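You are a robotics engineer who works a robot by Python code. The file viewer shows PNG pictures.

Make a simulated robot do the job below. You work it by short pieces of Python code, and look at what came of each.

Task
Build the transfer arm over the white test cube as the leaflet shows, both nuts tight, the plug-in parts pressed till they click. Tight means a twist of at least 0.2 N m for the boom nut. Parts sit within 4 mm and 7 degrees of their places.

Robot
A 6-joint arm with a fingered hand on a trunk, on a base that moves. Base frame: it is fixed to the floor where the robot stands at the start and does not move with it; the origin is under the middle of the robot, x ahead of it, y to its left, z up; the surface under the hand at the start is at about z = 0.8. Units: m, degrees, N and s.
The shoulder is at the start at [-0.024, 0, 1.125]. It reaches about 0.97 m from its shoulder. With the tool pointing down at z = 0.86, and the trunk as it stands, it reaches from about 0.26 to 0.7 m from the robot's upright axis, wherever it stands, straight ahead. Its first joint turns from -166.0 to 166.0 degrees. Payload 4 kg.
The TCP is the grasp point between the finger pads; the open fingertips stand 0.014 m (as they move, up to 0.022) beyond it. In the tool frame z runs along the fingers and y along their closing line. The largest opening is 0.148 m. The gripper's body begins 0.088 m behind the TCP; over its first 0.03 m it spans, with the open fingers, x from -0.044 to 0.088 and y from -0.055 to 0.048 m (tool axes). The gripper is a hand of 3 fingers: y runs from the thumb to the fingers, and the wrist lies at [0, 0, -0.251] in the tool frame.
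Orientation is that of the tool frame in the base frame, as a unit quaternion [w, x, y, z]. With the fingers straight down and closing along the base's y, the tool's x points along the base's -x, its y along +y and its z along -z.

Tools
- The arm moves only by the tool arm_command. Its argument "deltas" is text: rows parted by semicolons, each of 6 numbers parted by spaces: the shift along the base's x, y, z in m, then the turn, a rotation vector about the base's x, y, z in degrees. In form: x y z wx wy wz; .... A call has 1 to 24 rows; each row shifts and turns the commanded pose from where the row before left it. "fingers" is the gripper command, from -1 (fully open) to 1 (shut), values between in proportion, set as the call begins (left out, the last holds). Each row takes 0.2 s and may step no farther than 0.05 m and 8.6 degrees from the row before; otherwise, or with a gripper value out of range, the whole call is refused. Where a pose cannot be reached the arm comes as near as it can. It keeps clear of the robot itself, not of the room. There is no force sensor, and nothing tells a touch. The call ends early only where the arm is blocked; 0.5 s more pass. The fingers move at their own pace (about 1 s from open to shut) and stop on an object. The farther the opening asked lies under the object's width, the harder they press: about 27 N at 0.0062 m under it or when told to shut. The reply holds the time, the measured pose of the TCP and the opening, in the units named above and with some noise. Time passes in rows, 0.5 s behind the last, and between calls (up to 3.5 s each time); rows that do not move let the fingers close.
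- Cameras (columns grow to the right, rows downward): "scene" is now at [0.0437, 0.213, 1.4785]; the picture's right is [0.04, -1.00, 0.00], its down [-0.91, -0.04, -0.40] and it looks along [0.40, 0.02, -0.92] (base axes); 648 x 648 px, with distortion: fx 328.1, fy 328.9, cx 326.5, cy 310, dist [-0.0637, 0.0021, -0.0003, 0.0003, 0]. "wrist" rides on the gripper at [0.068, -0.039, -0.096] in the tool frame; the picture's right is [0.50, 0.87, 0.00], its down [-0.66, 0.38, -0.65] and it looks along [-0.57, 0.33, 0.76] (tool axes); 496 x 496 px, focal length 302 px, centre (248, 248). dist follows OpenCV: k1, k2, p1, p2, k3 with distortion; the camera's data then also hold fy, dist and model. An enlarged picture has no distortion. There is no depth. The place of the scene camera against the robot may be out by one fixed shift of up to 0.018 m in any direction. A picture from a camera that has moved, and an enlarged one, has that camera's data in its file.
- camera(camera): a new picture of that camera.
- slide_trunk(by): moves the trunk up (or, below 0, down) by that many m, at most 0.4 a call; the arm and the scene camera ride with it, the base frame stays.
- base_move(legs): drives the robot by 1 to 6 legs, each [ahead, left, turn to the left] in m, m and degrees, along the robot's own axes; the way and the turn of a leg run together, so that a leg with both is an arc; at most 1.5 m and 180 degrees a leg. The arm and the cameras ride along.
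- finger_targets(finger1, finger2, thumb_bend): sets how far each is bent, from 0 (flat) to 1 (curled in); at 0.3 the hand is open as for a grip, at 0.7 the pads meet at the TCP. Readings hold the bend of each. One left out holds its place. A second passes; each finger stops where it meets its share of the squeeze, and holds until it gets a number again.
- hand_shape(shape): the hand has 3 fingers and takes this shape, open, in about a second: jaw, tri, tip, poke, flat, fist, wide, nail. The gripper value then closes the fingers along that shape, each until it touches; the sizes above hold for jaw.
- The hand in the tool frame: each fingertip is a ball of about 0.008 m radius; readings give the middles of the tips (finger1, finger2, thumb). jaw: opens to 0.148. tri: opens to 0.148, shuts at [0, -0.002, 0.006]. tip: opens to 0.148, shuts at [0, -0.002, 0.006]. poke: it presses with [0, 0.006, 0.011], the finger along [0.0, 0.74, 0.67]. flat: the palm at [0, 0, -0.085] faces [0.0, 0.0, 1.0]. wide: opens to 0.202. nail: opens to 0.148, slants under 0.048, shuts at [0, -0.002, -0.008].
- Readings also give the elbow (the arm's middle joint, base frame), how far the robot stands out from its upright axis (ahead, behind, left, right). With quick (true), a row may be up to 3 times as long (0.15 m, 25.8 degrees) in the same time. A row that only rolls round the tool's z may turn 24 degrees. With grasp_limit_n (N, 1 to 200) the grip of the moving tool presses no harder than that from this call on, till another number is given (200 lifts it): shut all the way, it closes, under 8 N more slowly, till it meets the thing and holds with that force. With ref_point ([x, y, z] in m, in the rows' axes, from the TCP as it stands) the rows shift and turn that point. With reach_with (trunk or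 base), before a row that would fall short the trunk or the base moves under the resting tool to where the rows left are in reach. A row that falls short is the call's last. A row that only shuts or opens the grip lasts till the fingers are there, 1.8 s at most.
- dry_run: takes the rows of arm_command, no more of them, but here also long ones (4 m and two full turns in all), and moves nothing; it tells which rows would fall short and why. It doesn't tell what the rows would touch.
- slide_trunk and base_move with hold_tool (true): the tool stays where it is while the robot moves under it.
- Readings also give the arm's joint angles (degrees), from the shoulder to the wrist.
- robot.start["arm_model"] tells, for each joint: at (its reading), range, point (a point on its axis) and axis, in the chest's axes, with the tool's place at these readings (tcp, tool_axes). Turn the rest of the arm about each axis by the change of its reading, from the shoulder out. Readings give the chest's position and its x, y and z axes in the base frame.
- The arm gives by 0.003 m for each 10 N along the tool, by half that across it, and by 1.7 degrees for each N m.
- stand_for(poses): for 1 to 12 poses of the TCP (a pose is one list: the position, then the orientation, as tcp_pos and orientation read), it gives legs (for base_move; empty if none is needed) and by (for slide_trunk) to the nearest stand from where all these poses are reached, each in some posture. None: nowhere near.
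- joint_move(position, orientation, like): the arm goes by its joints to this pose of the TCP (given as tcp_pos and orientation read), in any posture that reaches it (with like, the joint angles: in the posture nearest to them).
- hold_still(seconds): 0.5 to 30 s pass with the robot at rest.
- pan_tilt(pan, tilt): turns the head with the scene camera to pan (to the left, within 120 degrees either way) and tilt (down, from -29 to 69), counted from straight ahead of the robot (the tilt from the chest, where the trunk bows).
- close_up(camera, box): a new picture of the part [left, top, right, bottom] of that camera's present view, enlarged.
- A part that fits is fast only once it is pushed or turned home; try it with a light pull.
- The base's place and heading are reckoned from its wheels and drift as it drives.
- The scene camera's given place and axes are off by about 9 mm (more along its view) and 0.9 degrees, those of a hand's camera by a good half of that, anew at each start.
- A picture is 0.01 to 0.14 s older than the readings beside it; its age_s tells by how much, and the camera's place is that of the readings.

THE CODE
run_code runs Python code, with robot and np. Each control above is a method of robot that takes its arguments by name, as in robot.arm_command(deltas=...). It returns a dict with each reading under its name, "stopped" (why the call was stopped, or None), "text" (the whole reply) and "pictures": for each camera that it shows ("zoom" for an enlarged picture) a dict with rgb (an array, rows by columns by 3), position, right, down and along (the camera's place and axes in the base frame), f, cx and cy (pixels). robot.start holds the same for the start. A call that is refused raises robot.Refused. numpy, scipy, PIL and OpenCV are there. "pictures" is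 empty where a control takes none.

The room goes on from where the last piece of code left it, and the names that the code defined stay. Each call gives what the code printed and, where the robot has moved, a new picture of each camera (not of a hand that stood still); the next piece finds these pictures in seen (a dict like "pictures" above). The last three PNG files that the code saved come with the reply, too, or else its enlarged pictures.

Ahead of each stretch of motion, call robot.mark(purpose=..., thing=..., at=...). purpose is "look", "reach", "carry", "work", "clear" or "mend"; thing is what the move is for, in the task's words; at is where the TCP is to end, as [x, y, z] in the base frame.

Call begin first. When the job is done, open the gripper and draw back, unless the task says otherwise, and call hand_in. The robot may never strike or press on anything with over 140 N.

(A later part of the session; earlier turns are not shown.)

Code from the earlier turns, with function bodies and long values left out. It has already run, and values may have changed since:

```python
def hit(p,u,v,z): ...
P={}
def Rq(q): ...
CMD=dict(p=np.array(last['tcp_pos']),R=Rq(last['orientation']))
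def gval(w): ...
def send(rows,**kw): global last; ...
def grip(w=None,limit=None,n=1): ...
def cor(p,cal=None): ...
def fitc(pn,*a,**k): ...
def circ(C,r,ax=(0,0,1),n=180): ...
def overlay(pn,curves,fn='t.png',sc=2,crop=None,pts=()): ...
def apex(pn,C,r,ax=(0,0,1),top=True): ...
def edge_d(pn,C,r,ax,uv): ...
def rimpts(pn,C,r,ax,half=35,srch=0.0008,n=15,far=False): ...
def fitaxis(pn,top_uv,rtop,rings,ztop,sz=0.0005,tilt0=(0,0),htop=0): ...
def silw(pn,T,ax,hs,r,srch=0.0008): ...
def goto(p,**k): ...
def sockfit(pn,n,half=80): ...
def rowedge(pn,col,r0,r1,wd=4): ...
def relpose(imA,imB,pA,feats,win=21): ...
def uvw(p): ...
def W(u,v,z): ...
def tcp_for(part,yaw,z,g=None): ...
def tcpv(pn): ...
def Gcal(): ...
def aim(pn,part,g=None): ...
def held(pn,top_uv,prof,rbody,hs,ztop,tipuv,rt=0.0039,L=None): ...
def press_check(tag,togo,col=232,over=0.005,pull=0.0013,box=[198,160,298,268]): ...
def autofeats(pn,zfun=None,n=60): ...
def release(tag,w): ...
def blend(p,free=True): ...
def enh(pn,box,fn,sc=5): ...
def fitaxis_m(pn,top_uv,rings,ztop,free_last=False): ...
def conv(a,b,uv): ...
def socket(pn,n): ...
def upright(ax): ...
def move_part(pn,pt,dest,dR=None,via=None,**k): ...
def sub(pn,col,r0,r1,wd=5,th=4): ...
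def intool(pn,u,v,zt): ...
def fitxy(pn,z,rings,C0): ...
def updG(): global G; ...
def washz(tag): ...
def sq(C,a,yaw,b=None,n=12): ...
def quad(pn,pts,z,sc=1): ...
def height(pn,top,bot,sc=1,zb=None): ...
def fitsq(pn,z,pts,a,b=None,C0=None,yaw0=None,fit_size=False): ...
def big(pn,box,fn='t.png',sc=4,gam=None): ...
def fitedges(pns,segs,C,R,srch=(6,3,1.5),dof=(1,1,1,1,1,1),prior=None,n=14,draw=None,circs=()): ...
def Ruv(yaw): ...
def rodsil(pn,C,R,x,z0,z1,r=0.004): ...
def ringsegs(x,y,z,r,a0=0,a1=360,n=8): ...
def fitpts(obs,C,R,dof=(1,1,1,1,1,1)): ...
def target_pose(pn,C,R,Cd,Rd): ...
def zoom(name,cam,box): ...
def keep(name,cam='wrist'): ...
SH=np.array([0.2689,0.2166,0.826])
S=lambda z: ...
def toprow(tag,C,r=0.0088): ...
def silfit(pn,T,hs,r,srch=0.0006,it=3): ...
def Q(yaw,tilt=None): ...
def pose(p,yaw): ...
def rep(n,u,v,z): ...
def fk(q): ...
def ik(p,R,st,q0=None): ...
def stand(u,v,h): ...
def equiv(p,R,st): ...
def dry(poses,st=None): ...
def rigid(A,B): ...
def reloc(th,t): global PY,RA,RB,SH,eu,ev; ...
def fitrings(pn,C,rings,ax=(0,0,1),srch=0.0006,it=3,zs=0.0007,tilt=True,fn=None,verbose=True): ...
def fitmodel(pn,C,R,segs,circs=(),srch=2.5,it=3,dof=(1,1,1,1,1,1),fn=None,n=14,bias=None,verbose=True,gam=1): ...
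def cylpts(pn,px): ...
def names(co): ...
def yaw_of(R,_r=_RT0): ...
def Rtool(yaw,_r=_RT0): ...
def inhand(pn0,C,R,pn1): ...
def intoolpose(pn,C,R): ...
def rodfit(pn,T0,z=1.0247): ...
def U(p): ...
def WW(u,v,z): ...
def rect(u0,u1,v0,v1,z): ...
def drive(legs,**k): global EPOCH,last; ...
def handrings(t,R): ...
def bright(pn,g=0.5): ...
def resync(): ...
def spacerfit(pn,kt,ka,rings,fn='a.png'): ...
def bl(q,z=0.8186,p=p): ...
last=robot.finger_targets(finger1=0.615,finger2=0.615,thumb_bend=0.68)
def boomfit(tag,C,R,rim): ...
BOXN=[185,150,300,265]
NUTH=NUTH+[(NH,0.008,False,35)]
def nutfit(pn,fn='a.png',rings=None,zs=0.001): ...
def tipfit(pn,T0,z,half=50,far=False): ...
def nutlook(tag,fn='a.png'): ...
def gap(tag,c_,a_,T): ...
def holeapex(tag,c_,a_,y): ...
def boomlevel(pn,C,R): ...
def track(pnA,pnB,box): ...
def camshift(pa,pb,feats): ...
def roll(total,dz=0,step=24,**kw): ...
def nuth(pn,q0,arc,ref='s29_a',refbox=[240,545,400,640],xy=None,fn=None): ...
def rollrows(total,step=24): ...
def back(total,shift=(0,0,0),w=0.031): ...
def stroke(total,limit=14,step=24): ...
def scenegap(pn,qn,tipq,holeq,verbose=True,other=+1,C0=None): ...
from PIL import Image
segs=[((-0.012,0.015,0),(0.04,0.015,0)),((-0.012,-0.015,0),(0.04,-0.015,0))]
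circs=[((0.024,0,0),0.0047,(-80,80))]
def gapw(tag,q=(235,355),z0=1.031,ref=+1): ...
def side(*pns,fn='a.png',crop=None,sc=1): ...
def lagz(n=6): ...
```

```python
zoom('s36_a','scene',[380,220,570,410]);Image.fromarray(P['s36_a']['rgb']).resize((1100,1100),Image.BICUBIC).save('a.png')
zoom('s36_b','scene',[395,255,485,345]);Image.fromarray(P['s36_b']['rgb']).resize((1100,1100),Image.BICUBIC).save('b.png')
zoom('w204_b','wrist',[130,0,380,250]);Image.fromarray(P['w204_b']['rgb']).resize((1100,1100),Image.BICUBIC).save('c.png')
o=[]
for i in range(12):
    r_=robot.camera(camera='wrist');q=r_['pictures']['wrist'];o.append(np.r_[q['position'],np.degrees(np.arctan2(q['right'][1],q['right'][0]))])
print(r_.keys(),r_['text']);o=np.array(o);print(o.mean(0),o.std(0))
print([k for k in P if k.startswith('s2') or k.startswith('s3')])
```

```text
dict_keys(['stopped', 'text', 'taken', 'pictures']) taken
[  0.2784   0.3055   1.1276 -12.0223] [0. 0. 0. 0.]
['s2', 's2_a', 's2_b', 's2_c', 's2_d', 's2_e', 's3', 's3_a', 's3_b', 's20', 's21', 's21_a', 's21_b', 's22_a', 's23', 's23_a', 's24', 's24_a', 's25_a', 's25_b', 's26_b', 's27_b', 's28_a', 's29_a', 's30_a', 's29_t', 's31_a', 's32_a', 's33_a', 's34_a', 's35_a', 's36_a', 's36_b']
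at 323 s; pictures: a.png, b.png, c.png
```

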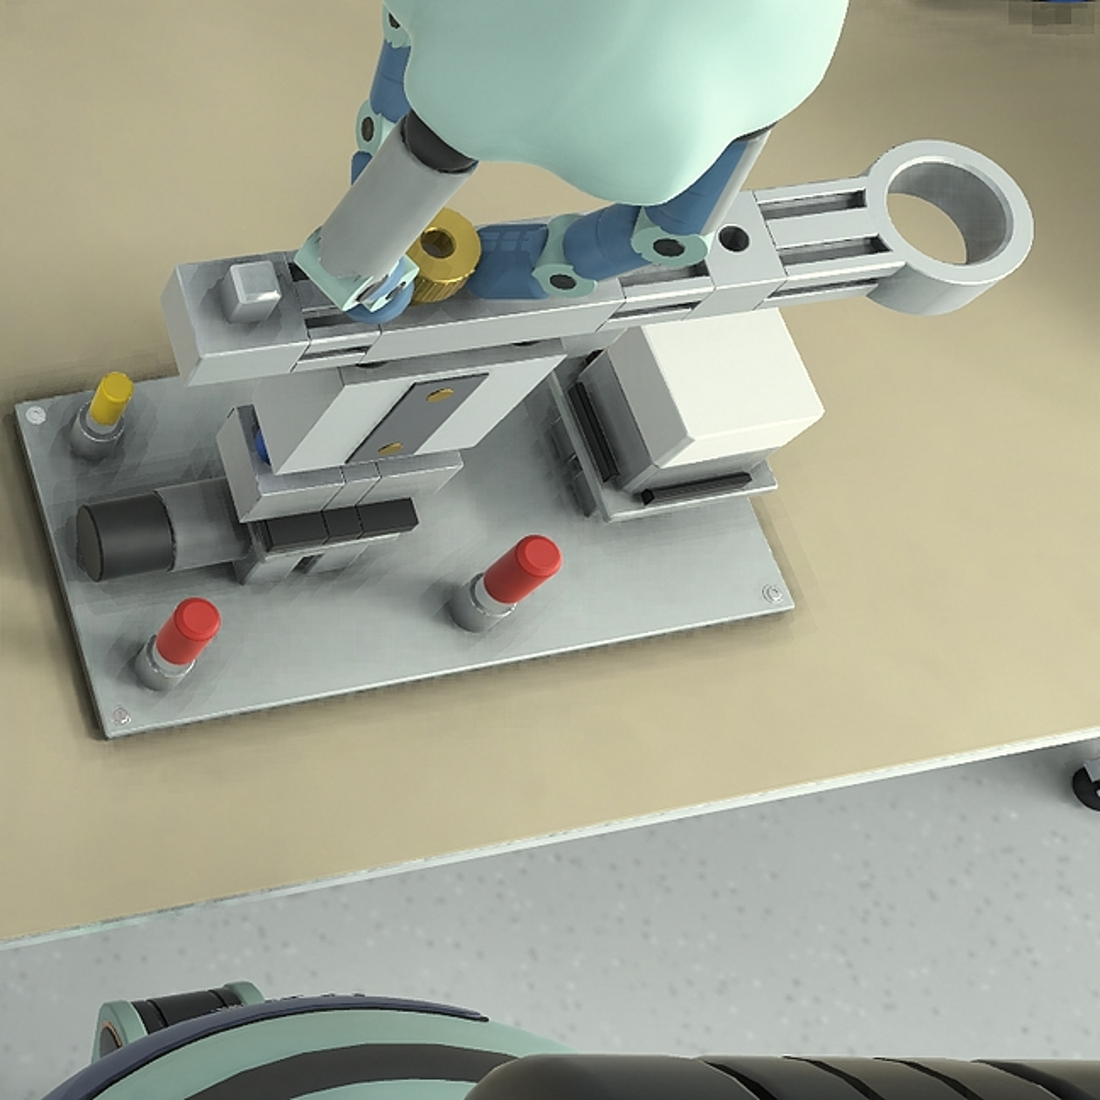

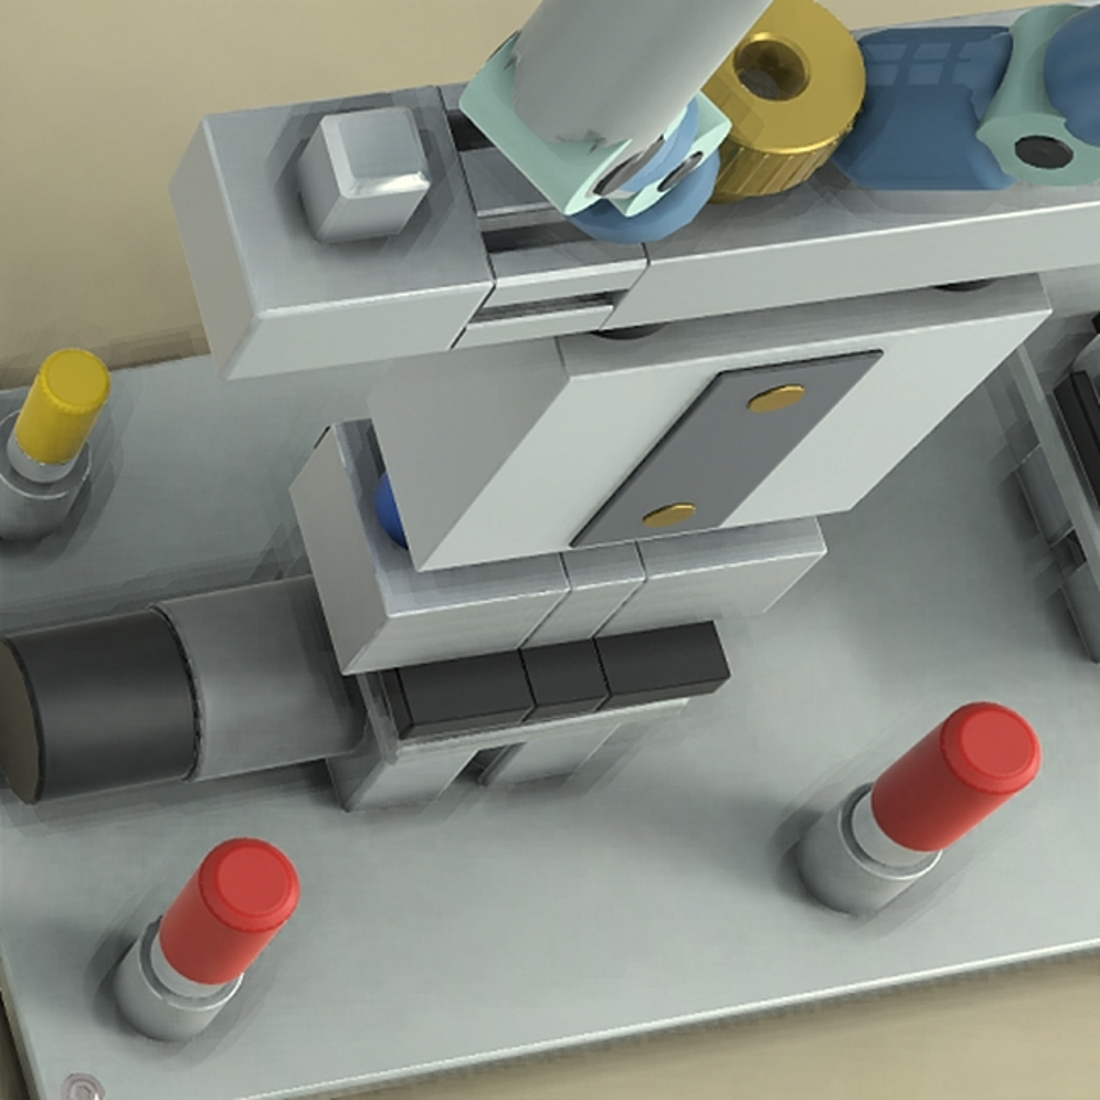

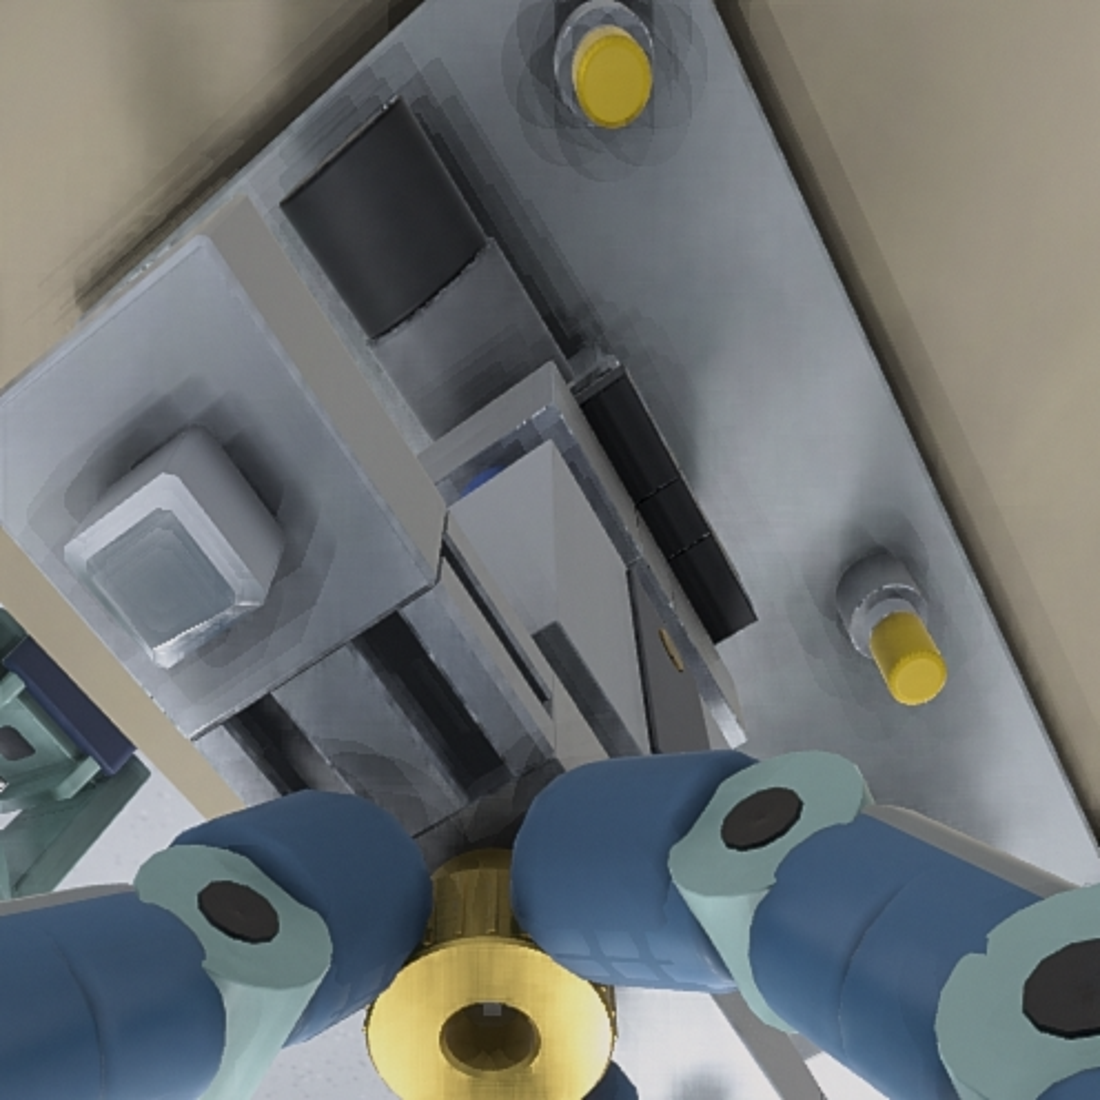

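```python
keep('w204');print(CMD['p'],yaw_of(CMD['R']))
r=send([[0,0,0,0,0,0],[0,0,0,0,0,-3],[0,0,0,0,0,-5],[0,0,0,0,0,-5],[0,0,0,0,0,-5],[0,0,0,0,0,-2]],fingers=1.0,grasp_limit_n=27)
print(r['fingertips'],r['bend'],r['joint angles'])
zoom('w205_a','wrist',BOXN);zoom('w205_b','wrist',[130,0,380,250]);keep('w205')
zoom('s37_a','scene',[380,220,570,410])
side('w204_a','w205_a',sc=1.5);side('s36_a','s37_a',fn='b.png',sc=1.2)
```

```text
[0.2618 0.2278 1.0336] -132.00000000000009
tcp [0.2643 0.2285 1.0307] err mm [ 2.5  0.7 -2.9] yaw -151.62 tilt [0.44 0.11] roterr [ 0.11 -0.44  0.38] w 0.0195 stopped None
[[0.0113, 0.0056, 0.0044], [-0.0154, 0.0115, 0.0063], [0.0006, -0.0149, 0.0059]] [0.68, 0.64, 0.65] [12.9, -11.5, 0.0, 139.6, 2.5, 44.1, 70.7]
at 324 s; pictures: scene, wrist, a.png, b.png
```

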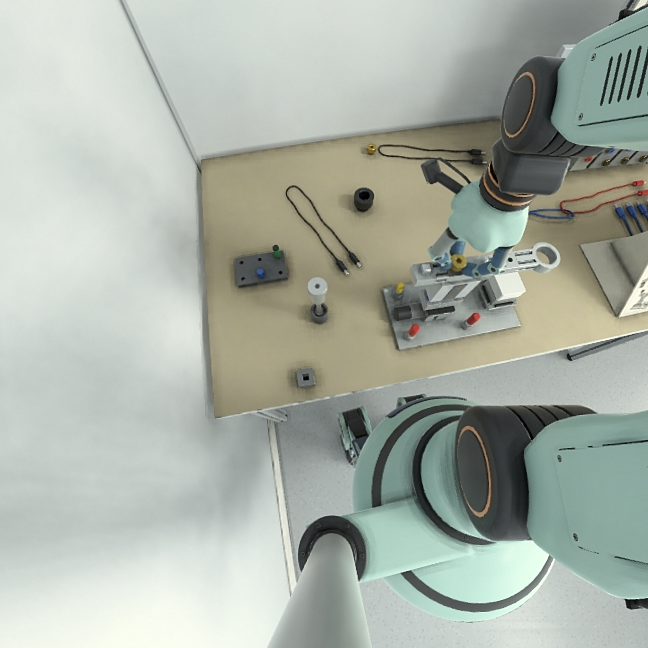

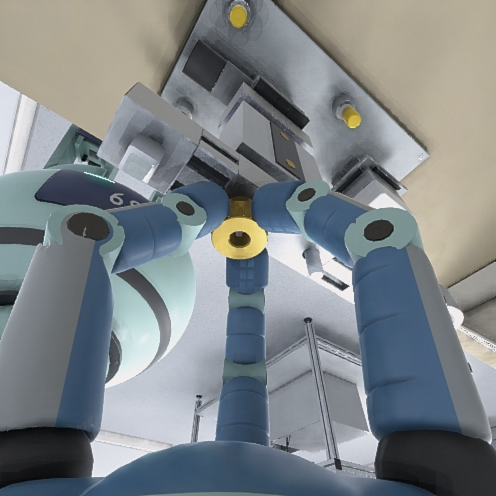

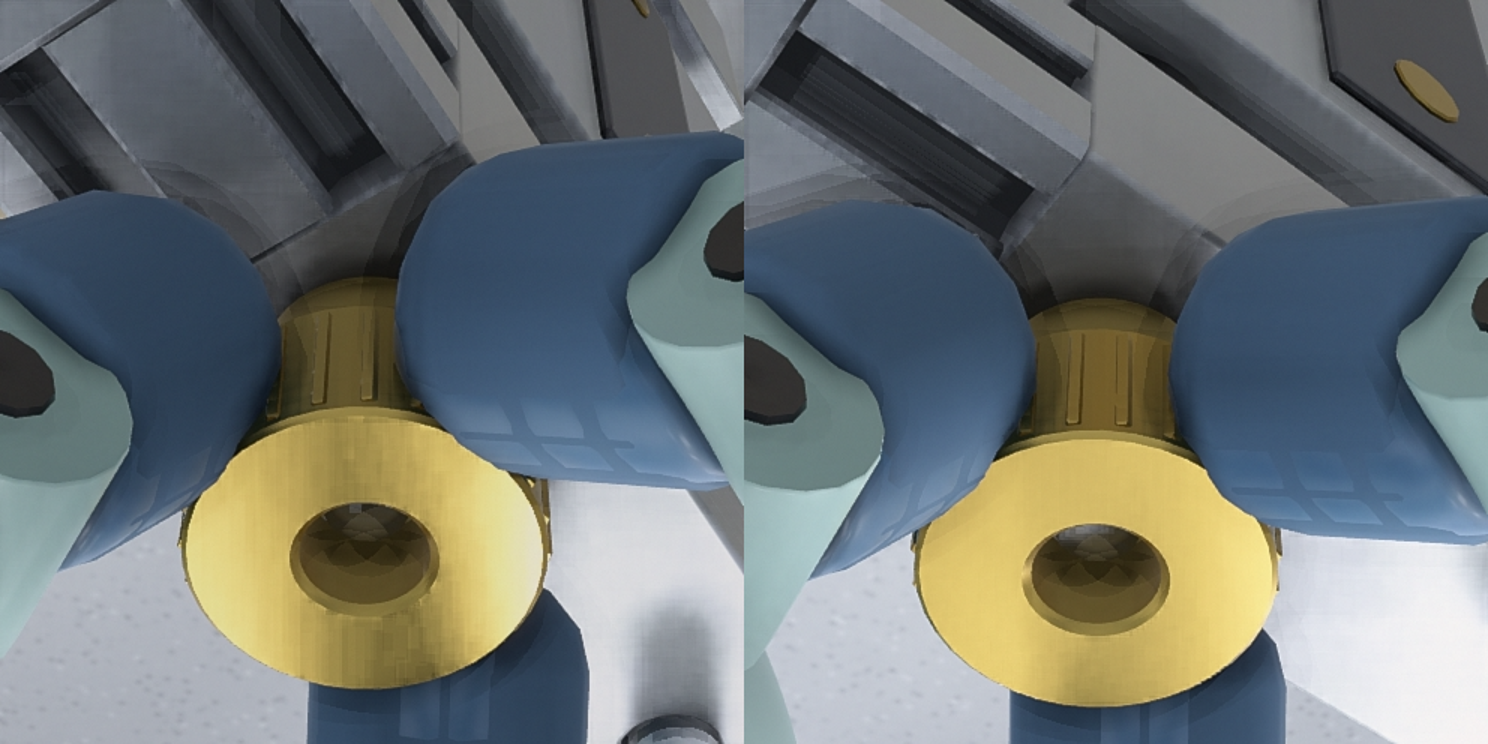

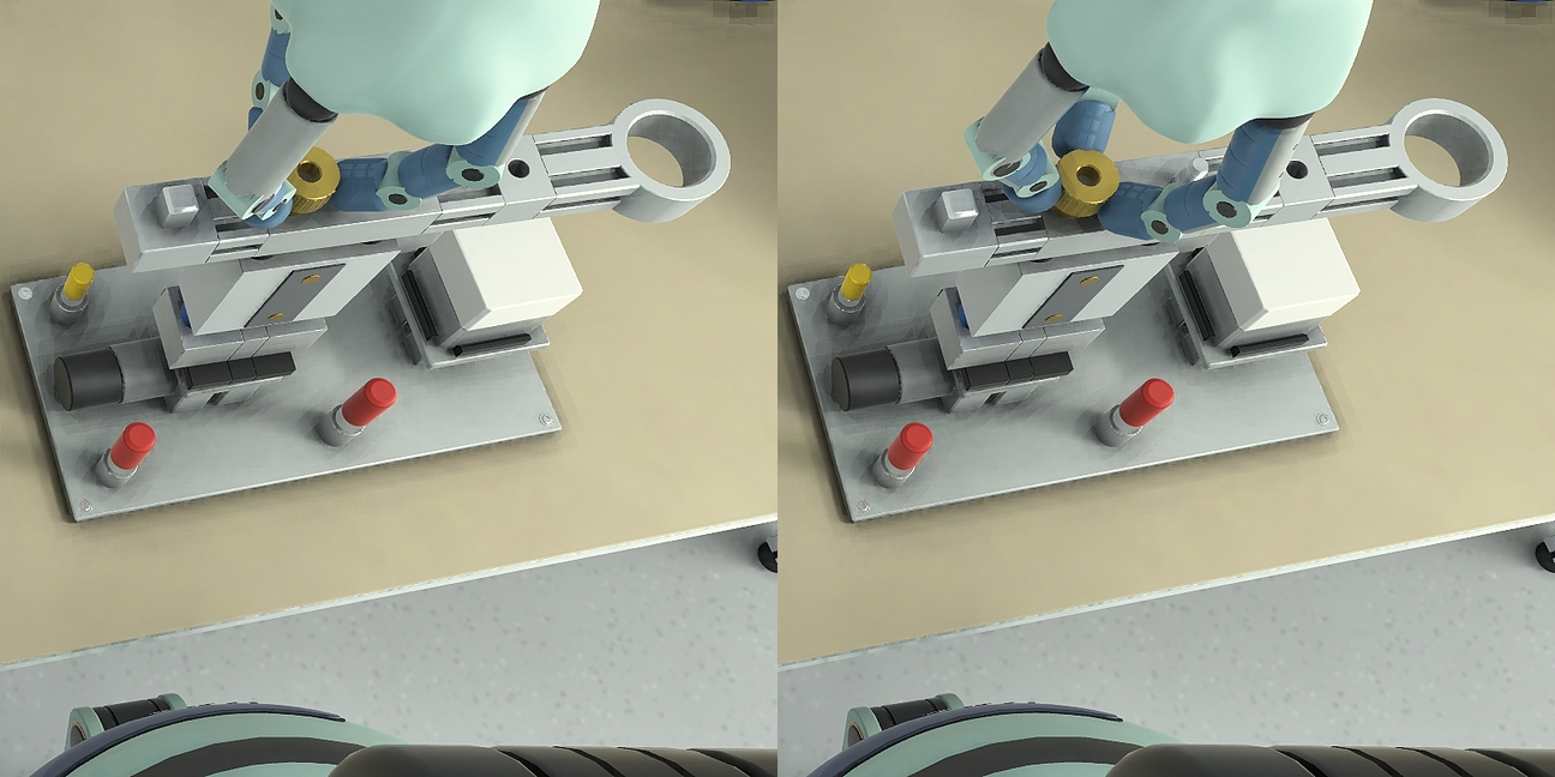

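```python
r=send([[0,0,0,0,0,-3],[0,0,0,0,0,-5],[0,0,0,0,0,-6],[0,0,0,0,0,-5],[0,0,0,0,0,-3]])
print(r['fingertips'],r['bend'],r['joint angles'])
zoom('w206_a','wrist',BOXN);zoom('w206_b','wrist',[130,0,380,250]);keep('w206')
zoom('s38_a','scene',[430,230,490,290])
side('w205_a','w206_a',sc=1.5);side('s35_a','s38_a',fn='b.png',sc=1.2)
```

```text
tcp [0.256  0.234  1.0322] err mm [-5.8  6.2 -1.4] yaw -174.27 tilt [-0.23  0.1 ] roterr [ 0.1   0.23 -0.27] w 0.0 stopped None
[[-0.0137, 0.0, -0.0077], [-0.0088, -0.0163, -0.0019], [-0.0004, -0.0022, 0.0011]] [0.81, 0.75, 0.74] [12.2, -11.8, 0.0, 139.7, 2.7, 45.1, 93.9]
at 326 s; pictures: scene, wrist, a.png, b.png
```

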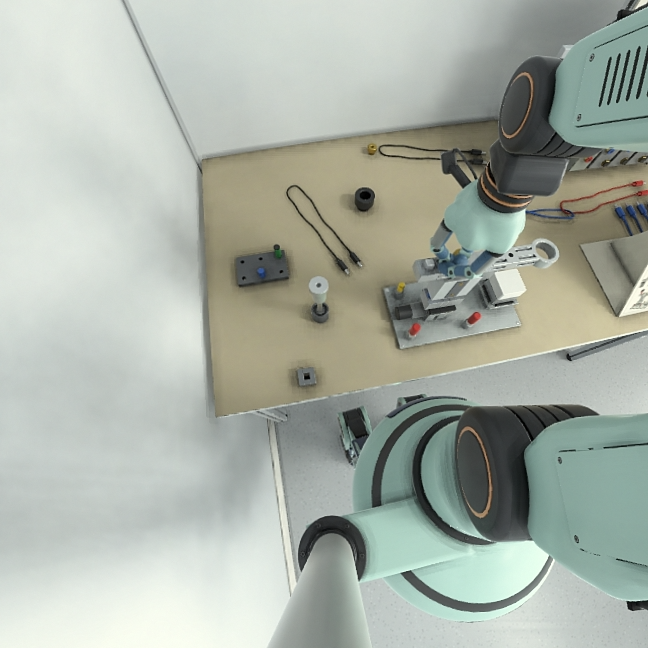

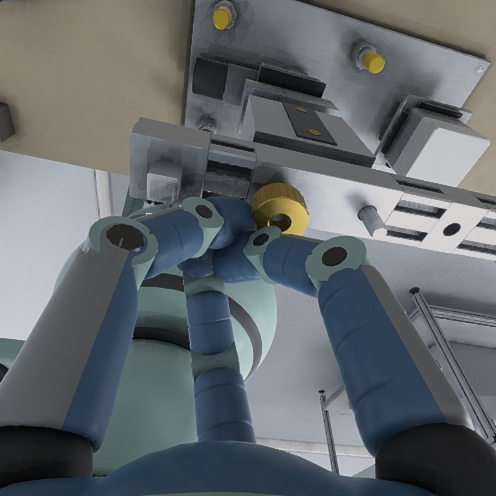

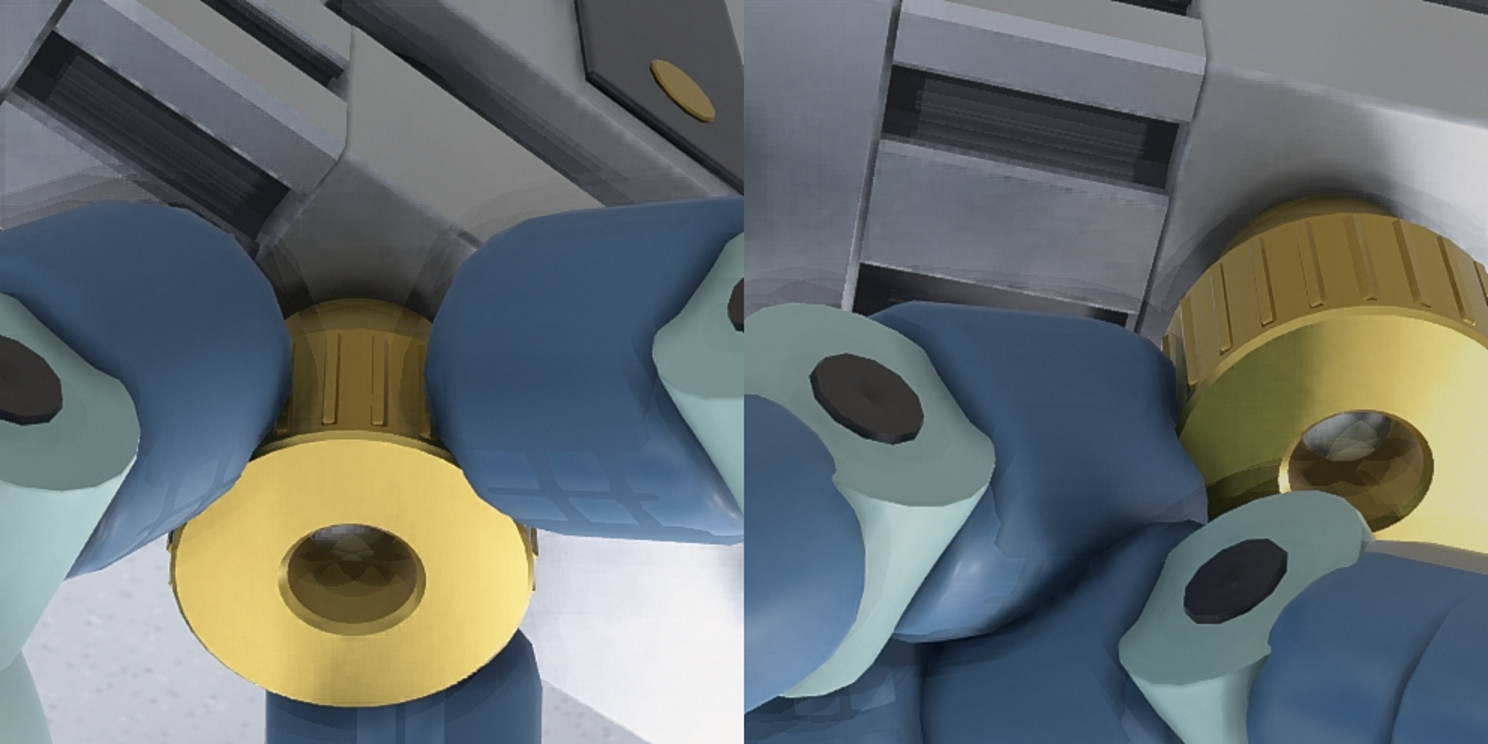

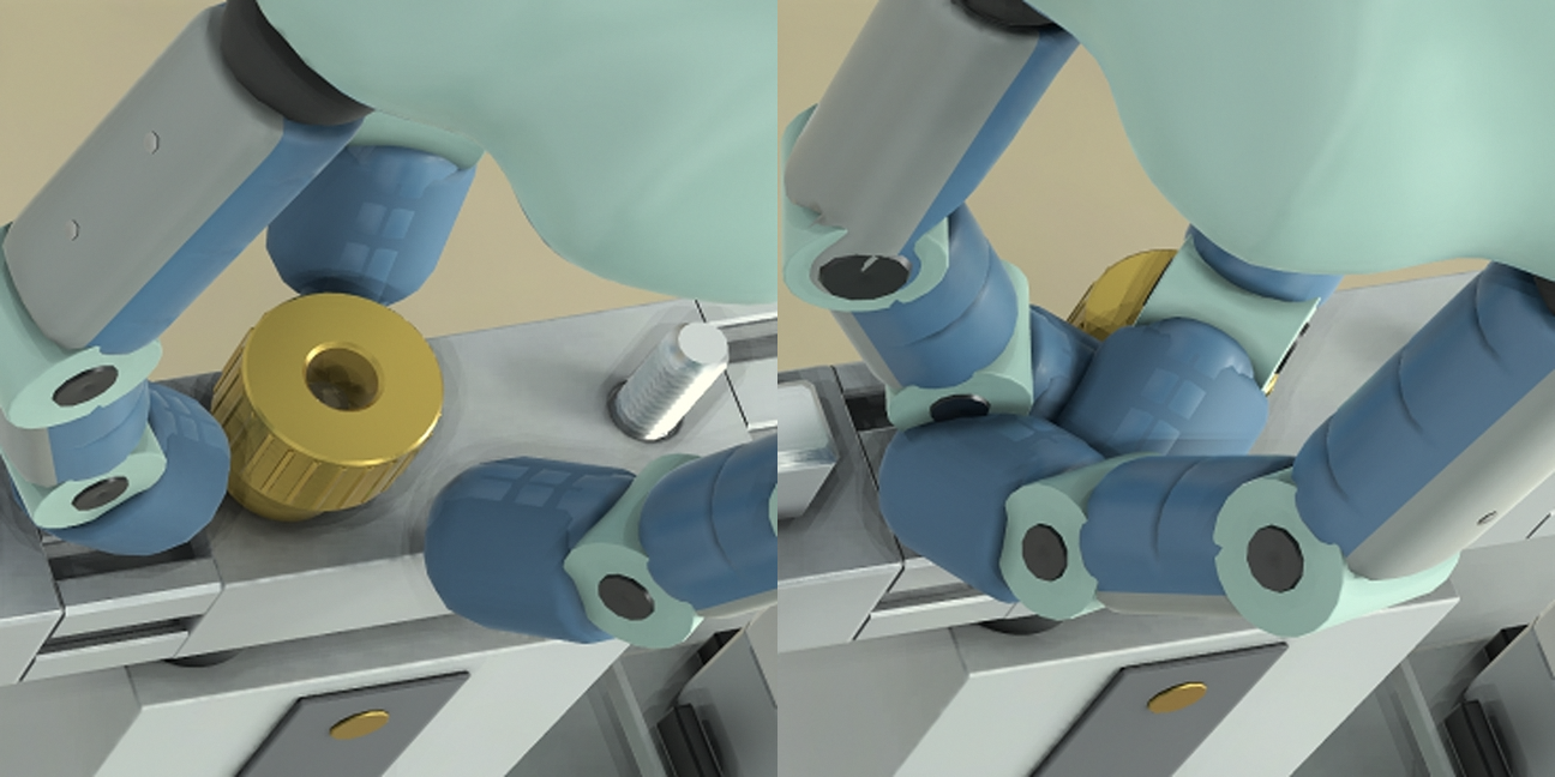

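```python
zoom('s38_b','scene',[380,220,570,410]);side('s37_a','s38_b',fn='a.png',sc=1.3)
zoom('s38_c','scene',[395,255,485,345]);side('s36_b','s38_c',fn='b.png',sc=1.3)
zoom('w206_c','wrist',[150,130,370,350]);Image.fromarray(P['w206_c']['rgb']).resize((992,992),Image.BICUBIC).save('c.png')
p=cor(P['w206']);q=hit(p,279,221,1.031);print(q,P['w206']['Rt'].inv().apply(q-tcpv('w206'))*1e3,uvw(q))
print(last['text'])
```

```text
[0.2726 0.2213 1.031 ] [12.3557 10.3523  2.3016] [-0.0126  0.0066  1.031 ]
clock: 325.7
tcp_pos: [0.256, 0.234, 1.0322]
orientation: [-0.001, 0.999, 0.05, -0.002]
width: 0.0
shape: jaw
bend: [0.81, 0.75, 0.74]
fingertips: [[-0.0137, 0.0, -0.0077], [-0.0088, -0.0163, -0.0019], [-0.0004, -0.0022, 0.0011]]
joint angles: [12.2, -11.8, 0.0, 139.7, 2.7, 45.1, 93.9]
elbow: [-0.0048, 0.1813, 1.5036]
joints allow a turn about the tool's z of: [80.0, -260.0]
trunk travel left (down, up): [-0.275, 0.042]
robot x, y, heading: [0.0047, 0.1809, 23.8]
stands out: [0.354, 0.278, 0.347, 0.26]
chest position: [-0.0434, 0.1605, 1.1304]
chest axes: [[0.9078, 0.3982, -0.1315], [-0.402, 0.9156, -0.0026], [0.1193, 0.0553, 0.9913]]
head pan, tilt: [-12.0, 68.7]
at 326 s; pictures: a.png, b.png, c.png
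```

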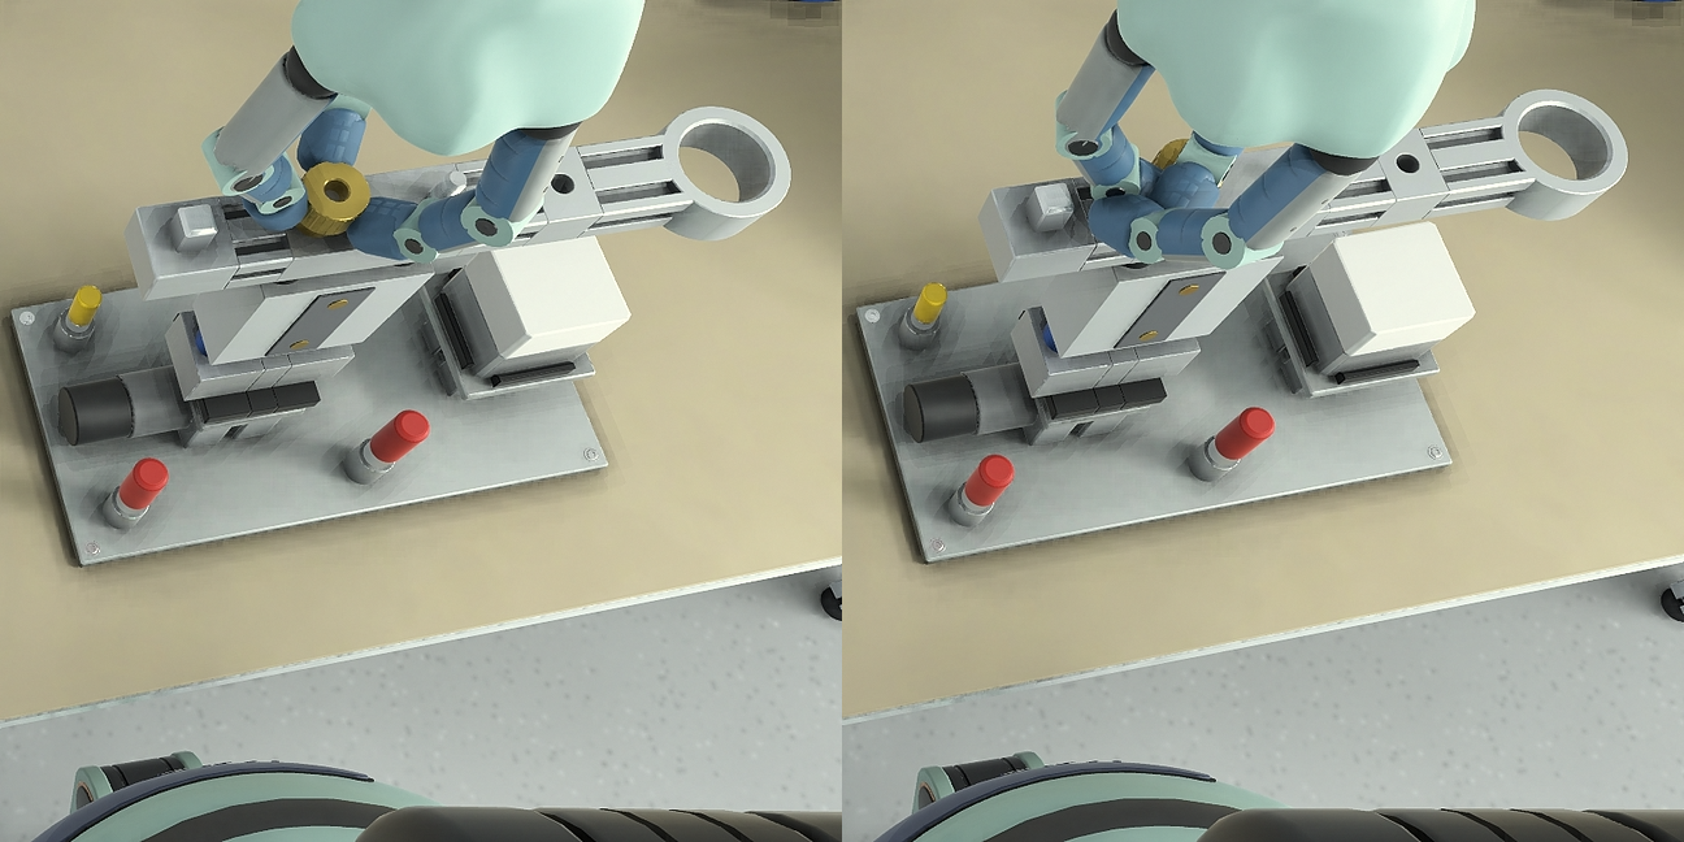

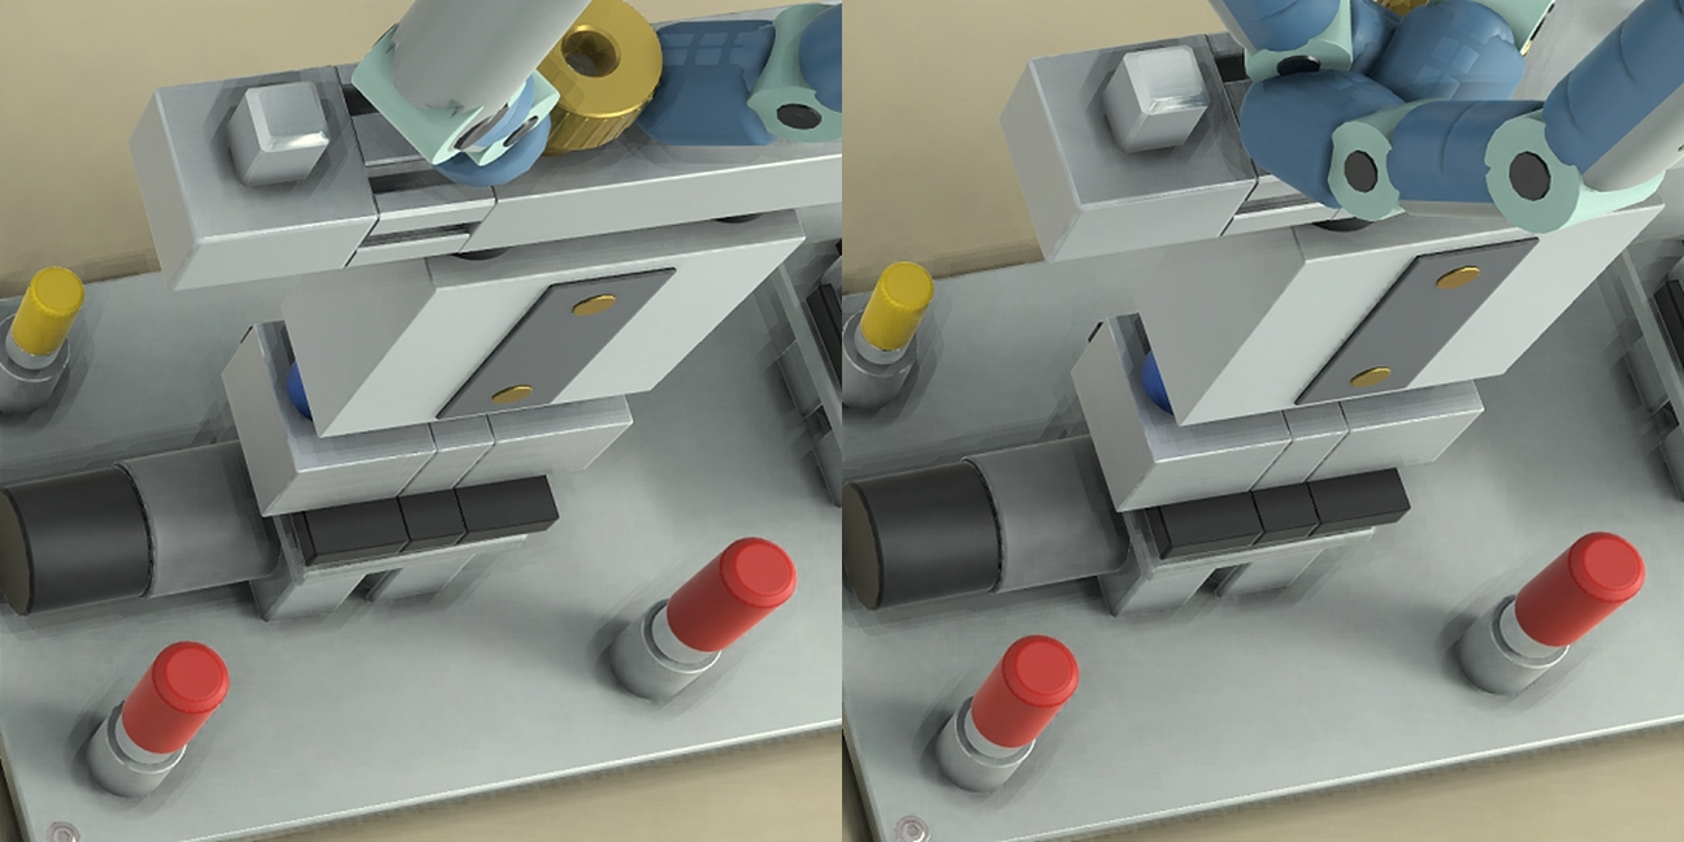

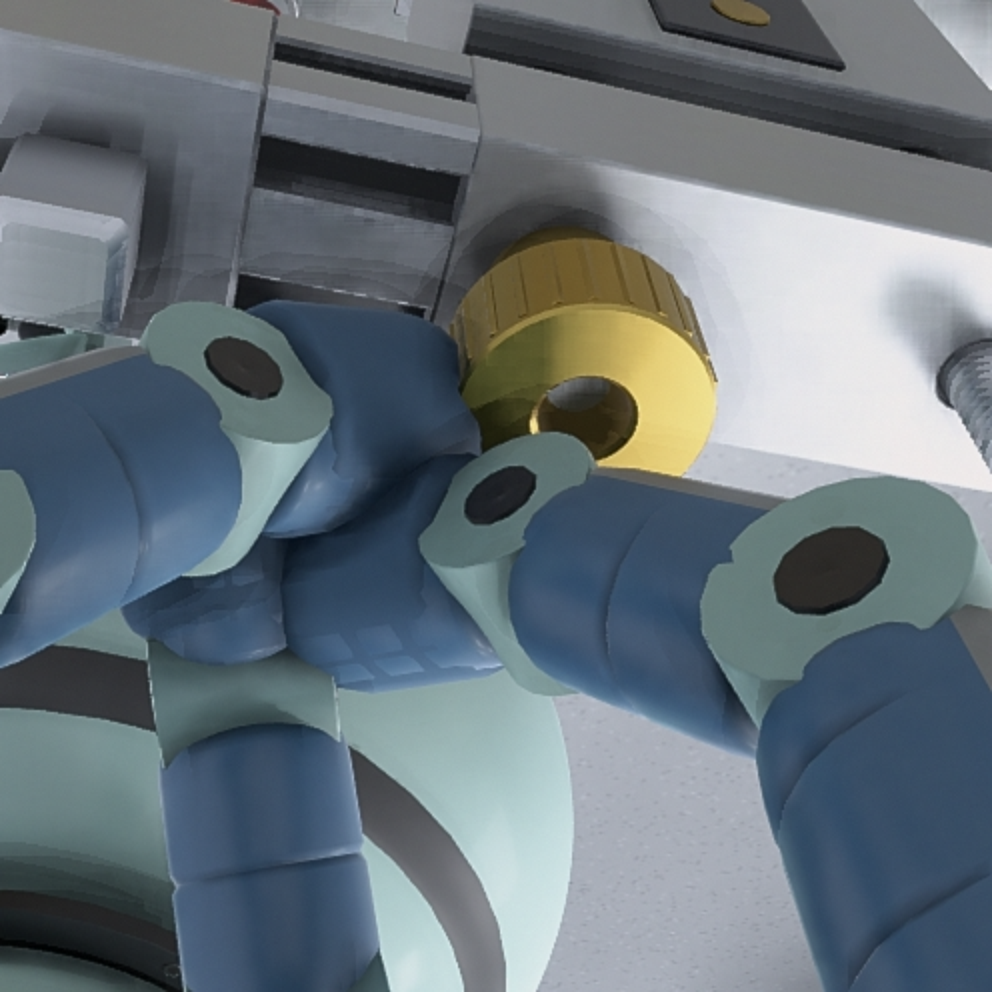

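```python
PN=CMD['p'].copy()
d=np.array([-0.0148,0.0112,0.003])
robot.mark(purpose='mend',thing='brass nut',at=[float(x) for x in PN+d])
r=send([list(d*k)+[0,0,0] for k in (0.2,0.3,0.3,0.2)]);print(r['fingertips'],r['bend'])
zoom('s39_b','scene',[380,220,570,410]);side('s37_a','s39_b',fn='a.png',sc=1.3)
zoom('w207_c','wrist',[150,130,370,350]);side('w206_c','w207_c',fn='b.png',sc=1.6)
keep('w207');p=cor(P['w207'])
```

```text
tcp [0.2467 0.238  1.0329] err mm [-0.3 -1.  -3.7] yaw -174.16 tilt [ 0.01 -0.23] roterr [-0.23 -0.01 -0.16] w 0.0 stopped None
[[-0.0128, 0.0026, -0.0028], [-0.0087, -0.0137, 0.0032], [0.0003, 0.0022, 0.0032]] [0.78, 0.72, 0.87]
at 329 s; pictures: scene, wrist, a.png, b.png
```

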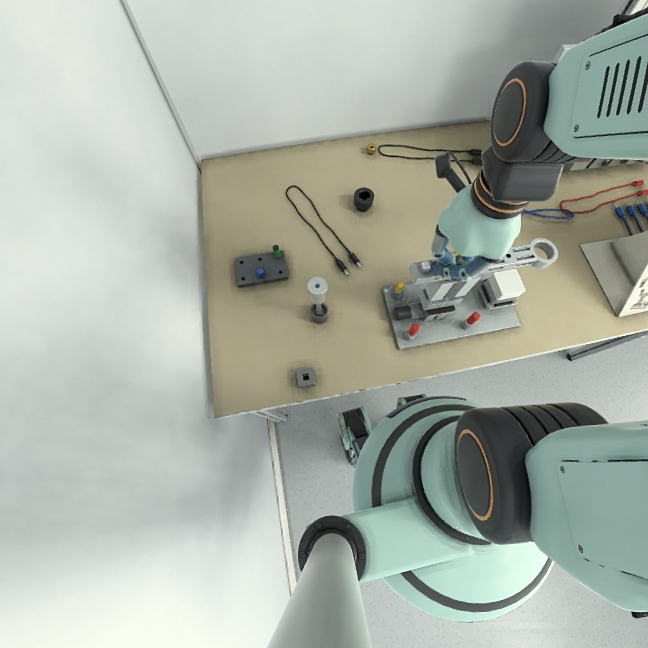

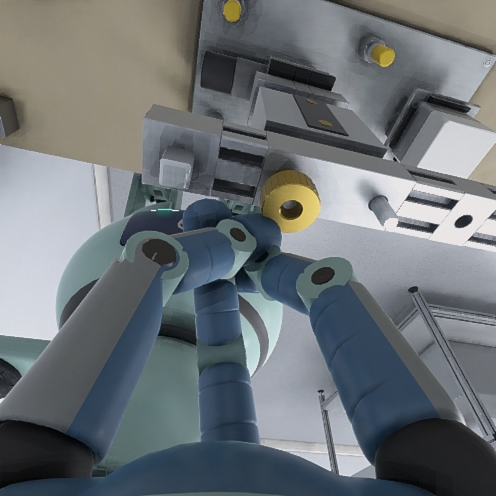

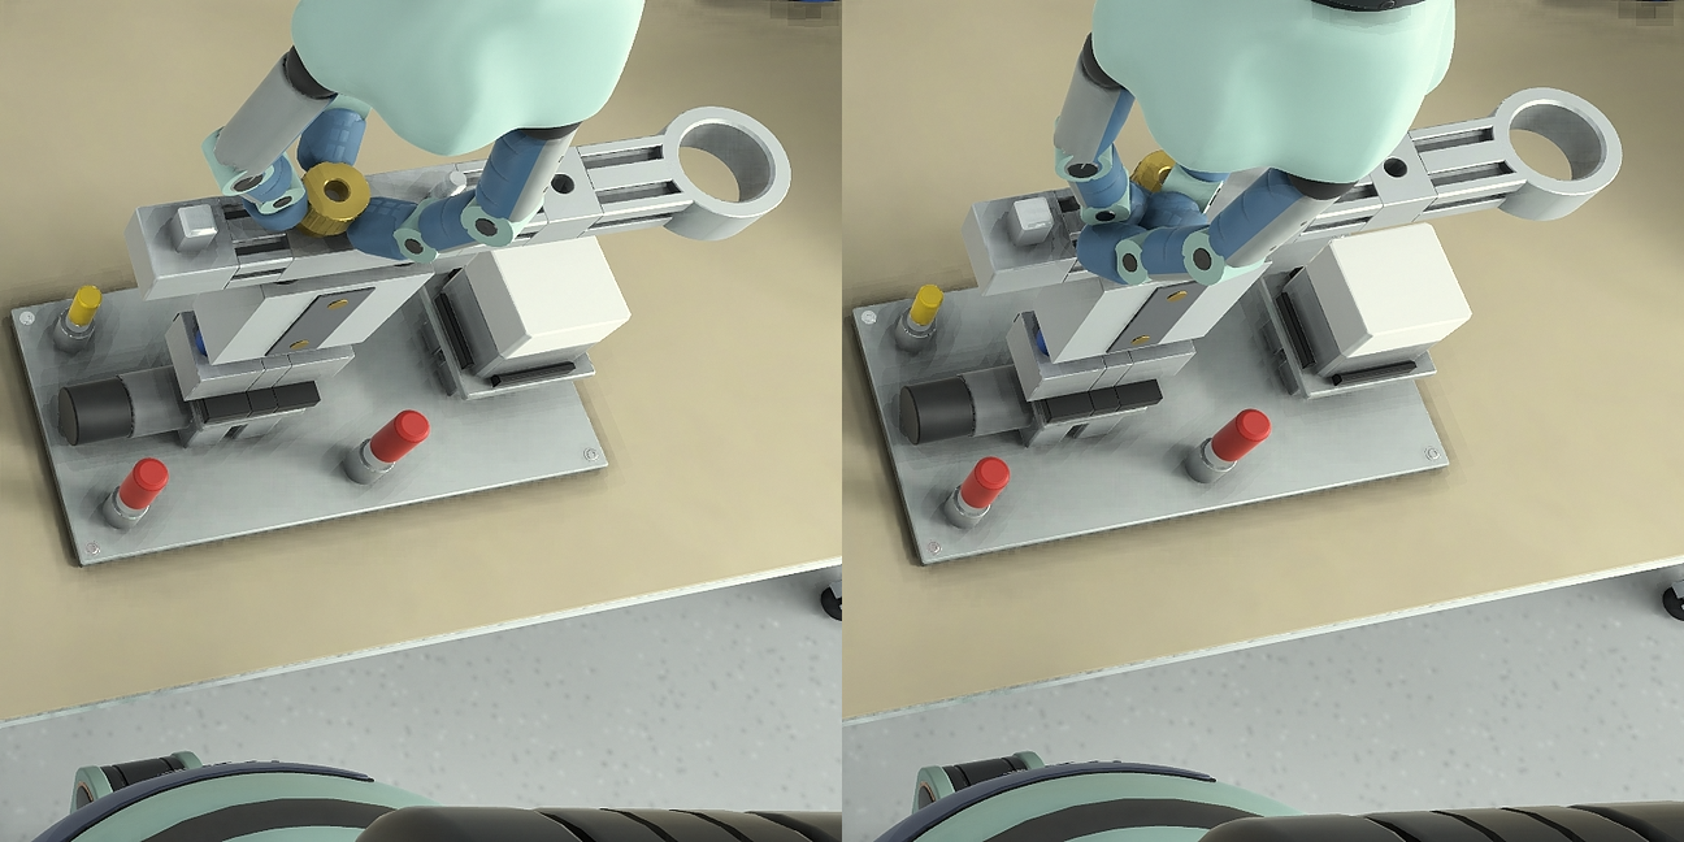

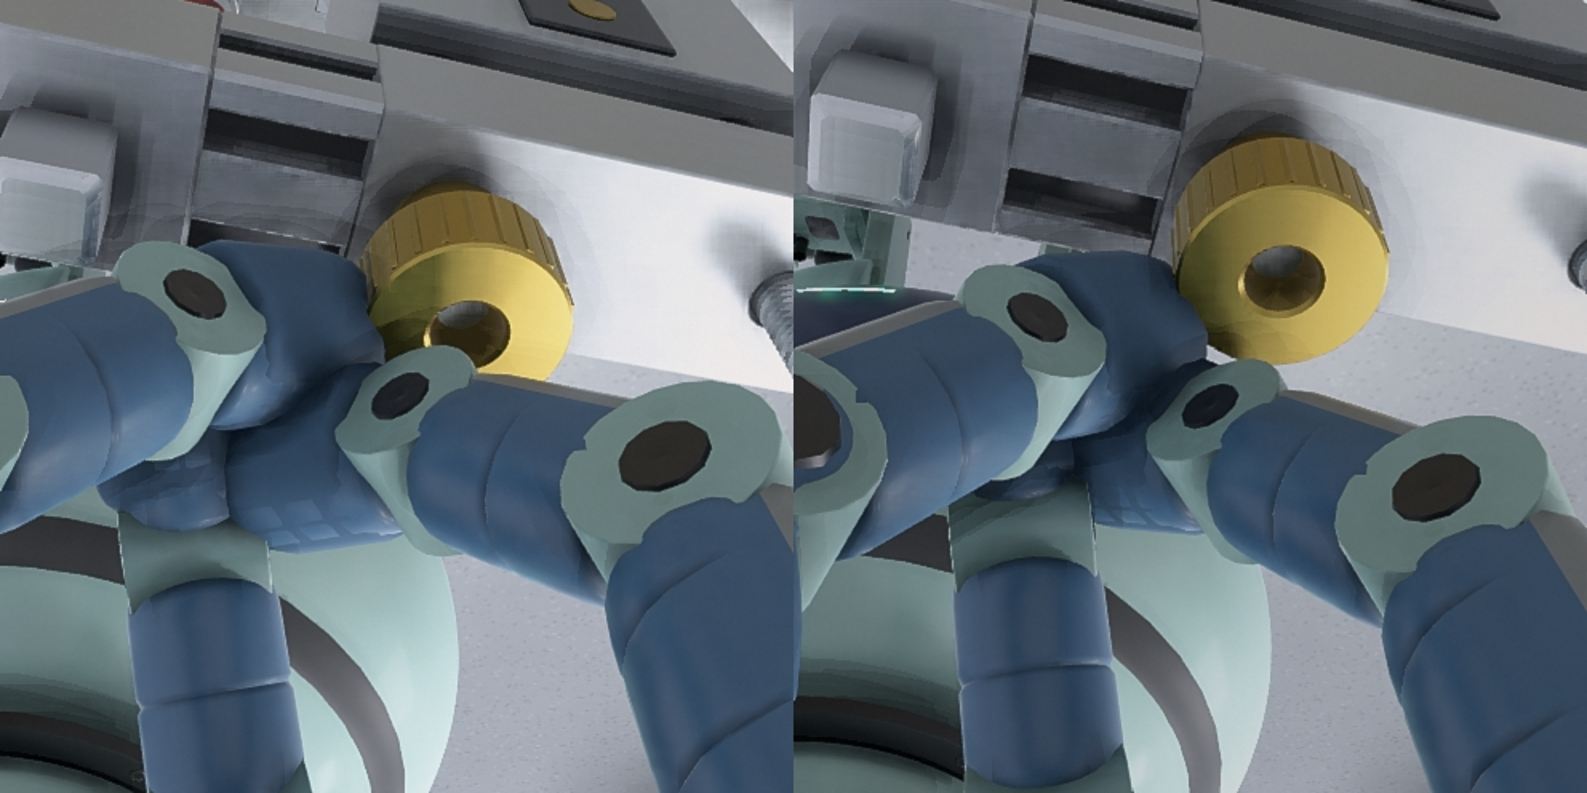

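```python
robot.mark(purpose='mend',thing='brass nut',at=[float(PN[0]),float(PN[1]),1.061])
r=send([[0,0,z,0,0,0] for z in (0.005,0.009,0.008)])
d=np.r_[PN[:2],1.061]-CMD['p']
r=send([list(d*k)+[0,0,a] for k,a in ((0,0),(0.1,8),(0.25,8),(0.3,8),(0.25,8),(0.1,8))],fingers=gval(0.034));print(r['fingertips'],r['bend'])
zoom('s40_b','scene',[380,220,570,410]);side('s37_a','s40_b',fn='a.png',sc=1.3)
keep('w208');zoom('w208_c','wrist',[140,40,360,260]);Image.fromarray(P['w208_c']['rgb']).resize((992,992),Image.BICUBIC).save('b.png')
```

```text
tcp [0.2469 0.2383 1.0565] err mm [-0.1 -0.7 -2.1] yaw -174.04 tilt [ 0.12 -0.11] roterr [-0.11 -0.12 -0.04] w 0.0 stopped None
tcp [0.2617 0.2272 1.0593] err mm [-0.1 -0.6 -1.7] yaw -133.84 tilt [-0.09  0.21] roterr [0.21 0.09 0.16] w 0.0336 stopped None
[[0.0222, 0.0132, 0.0066], [-0.0205, 0.013, 0.0062], [0.0004, -0.025, 0.0063]] [0.61, 0.61, 0.61]
at 332 s; pictures: scene, wrist, a.png, b.png
```

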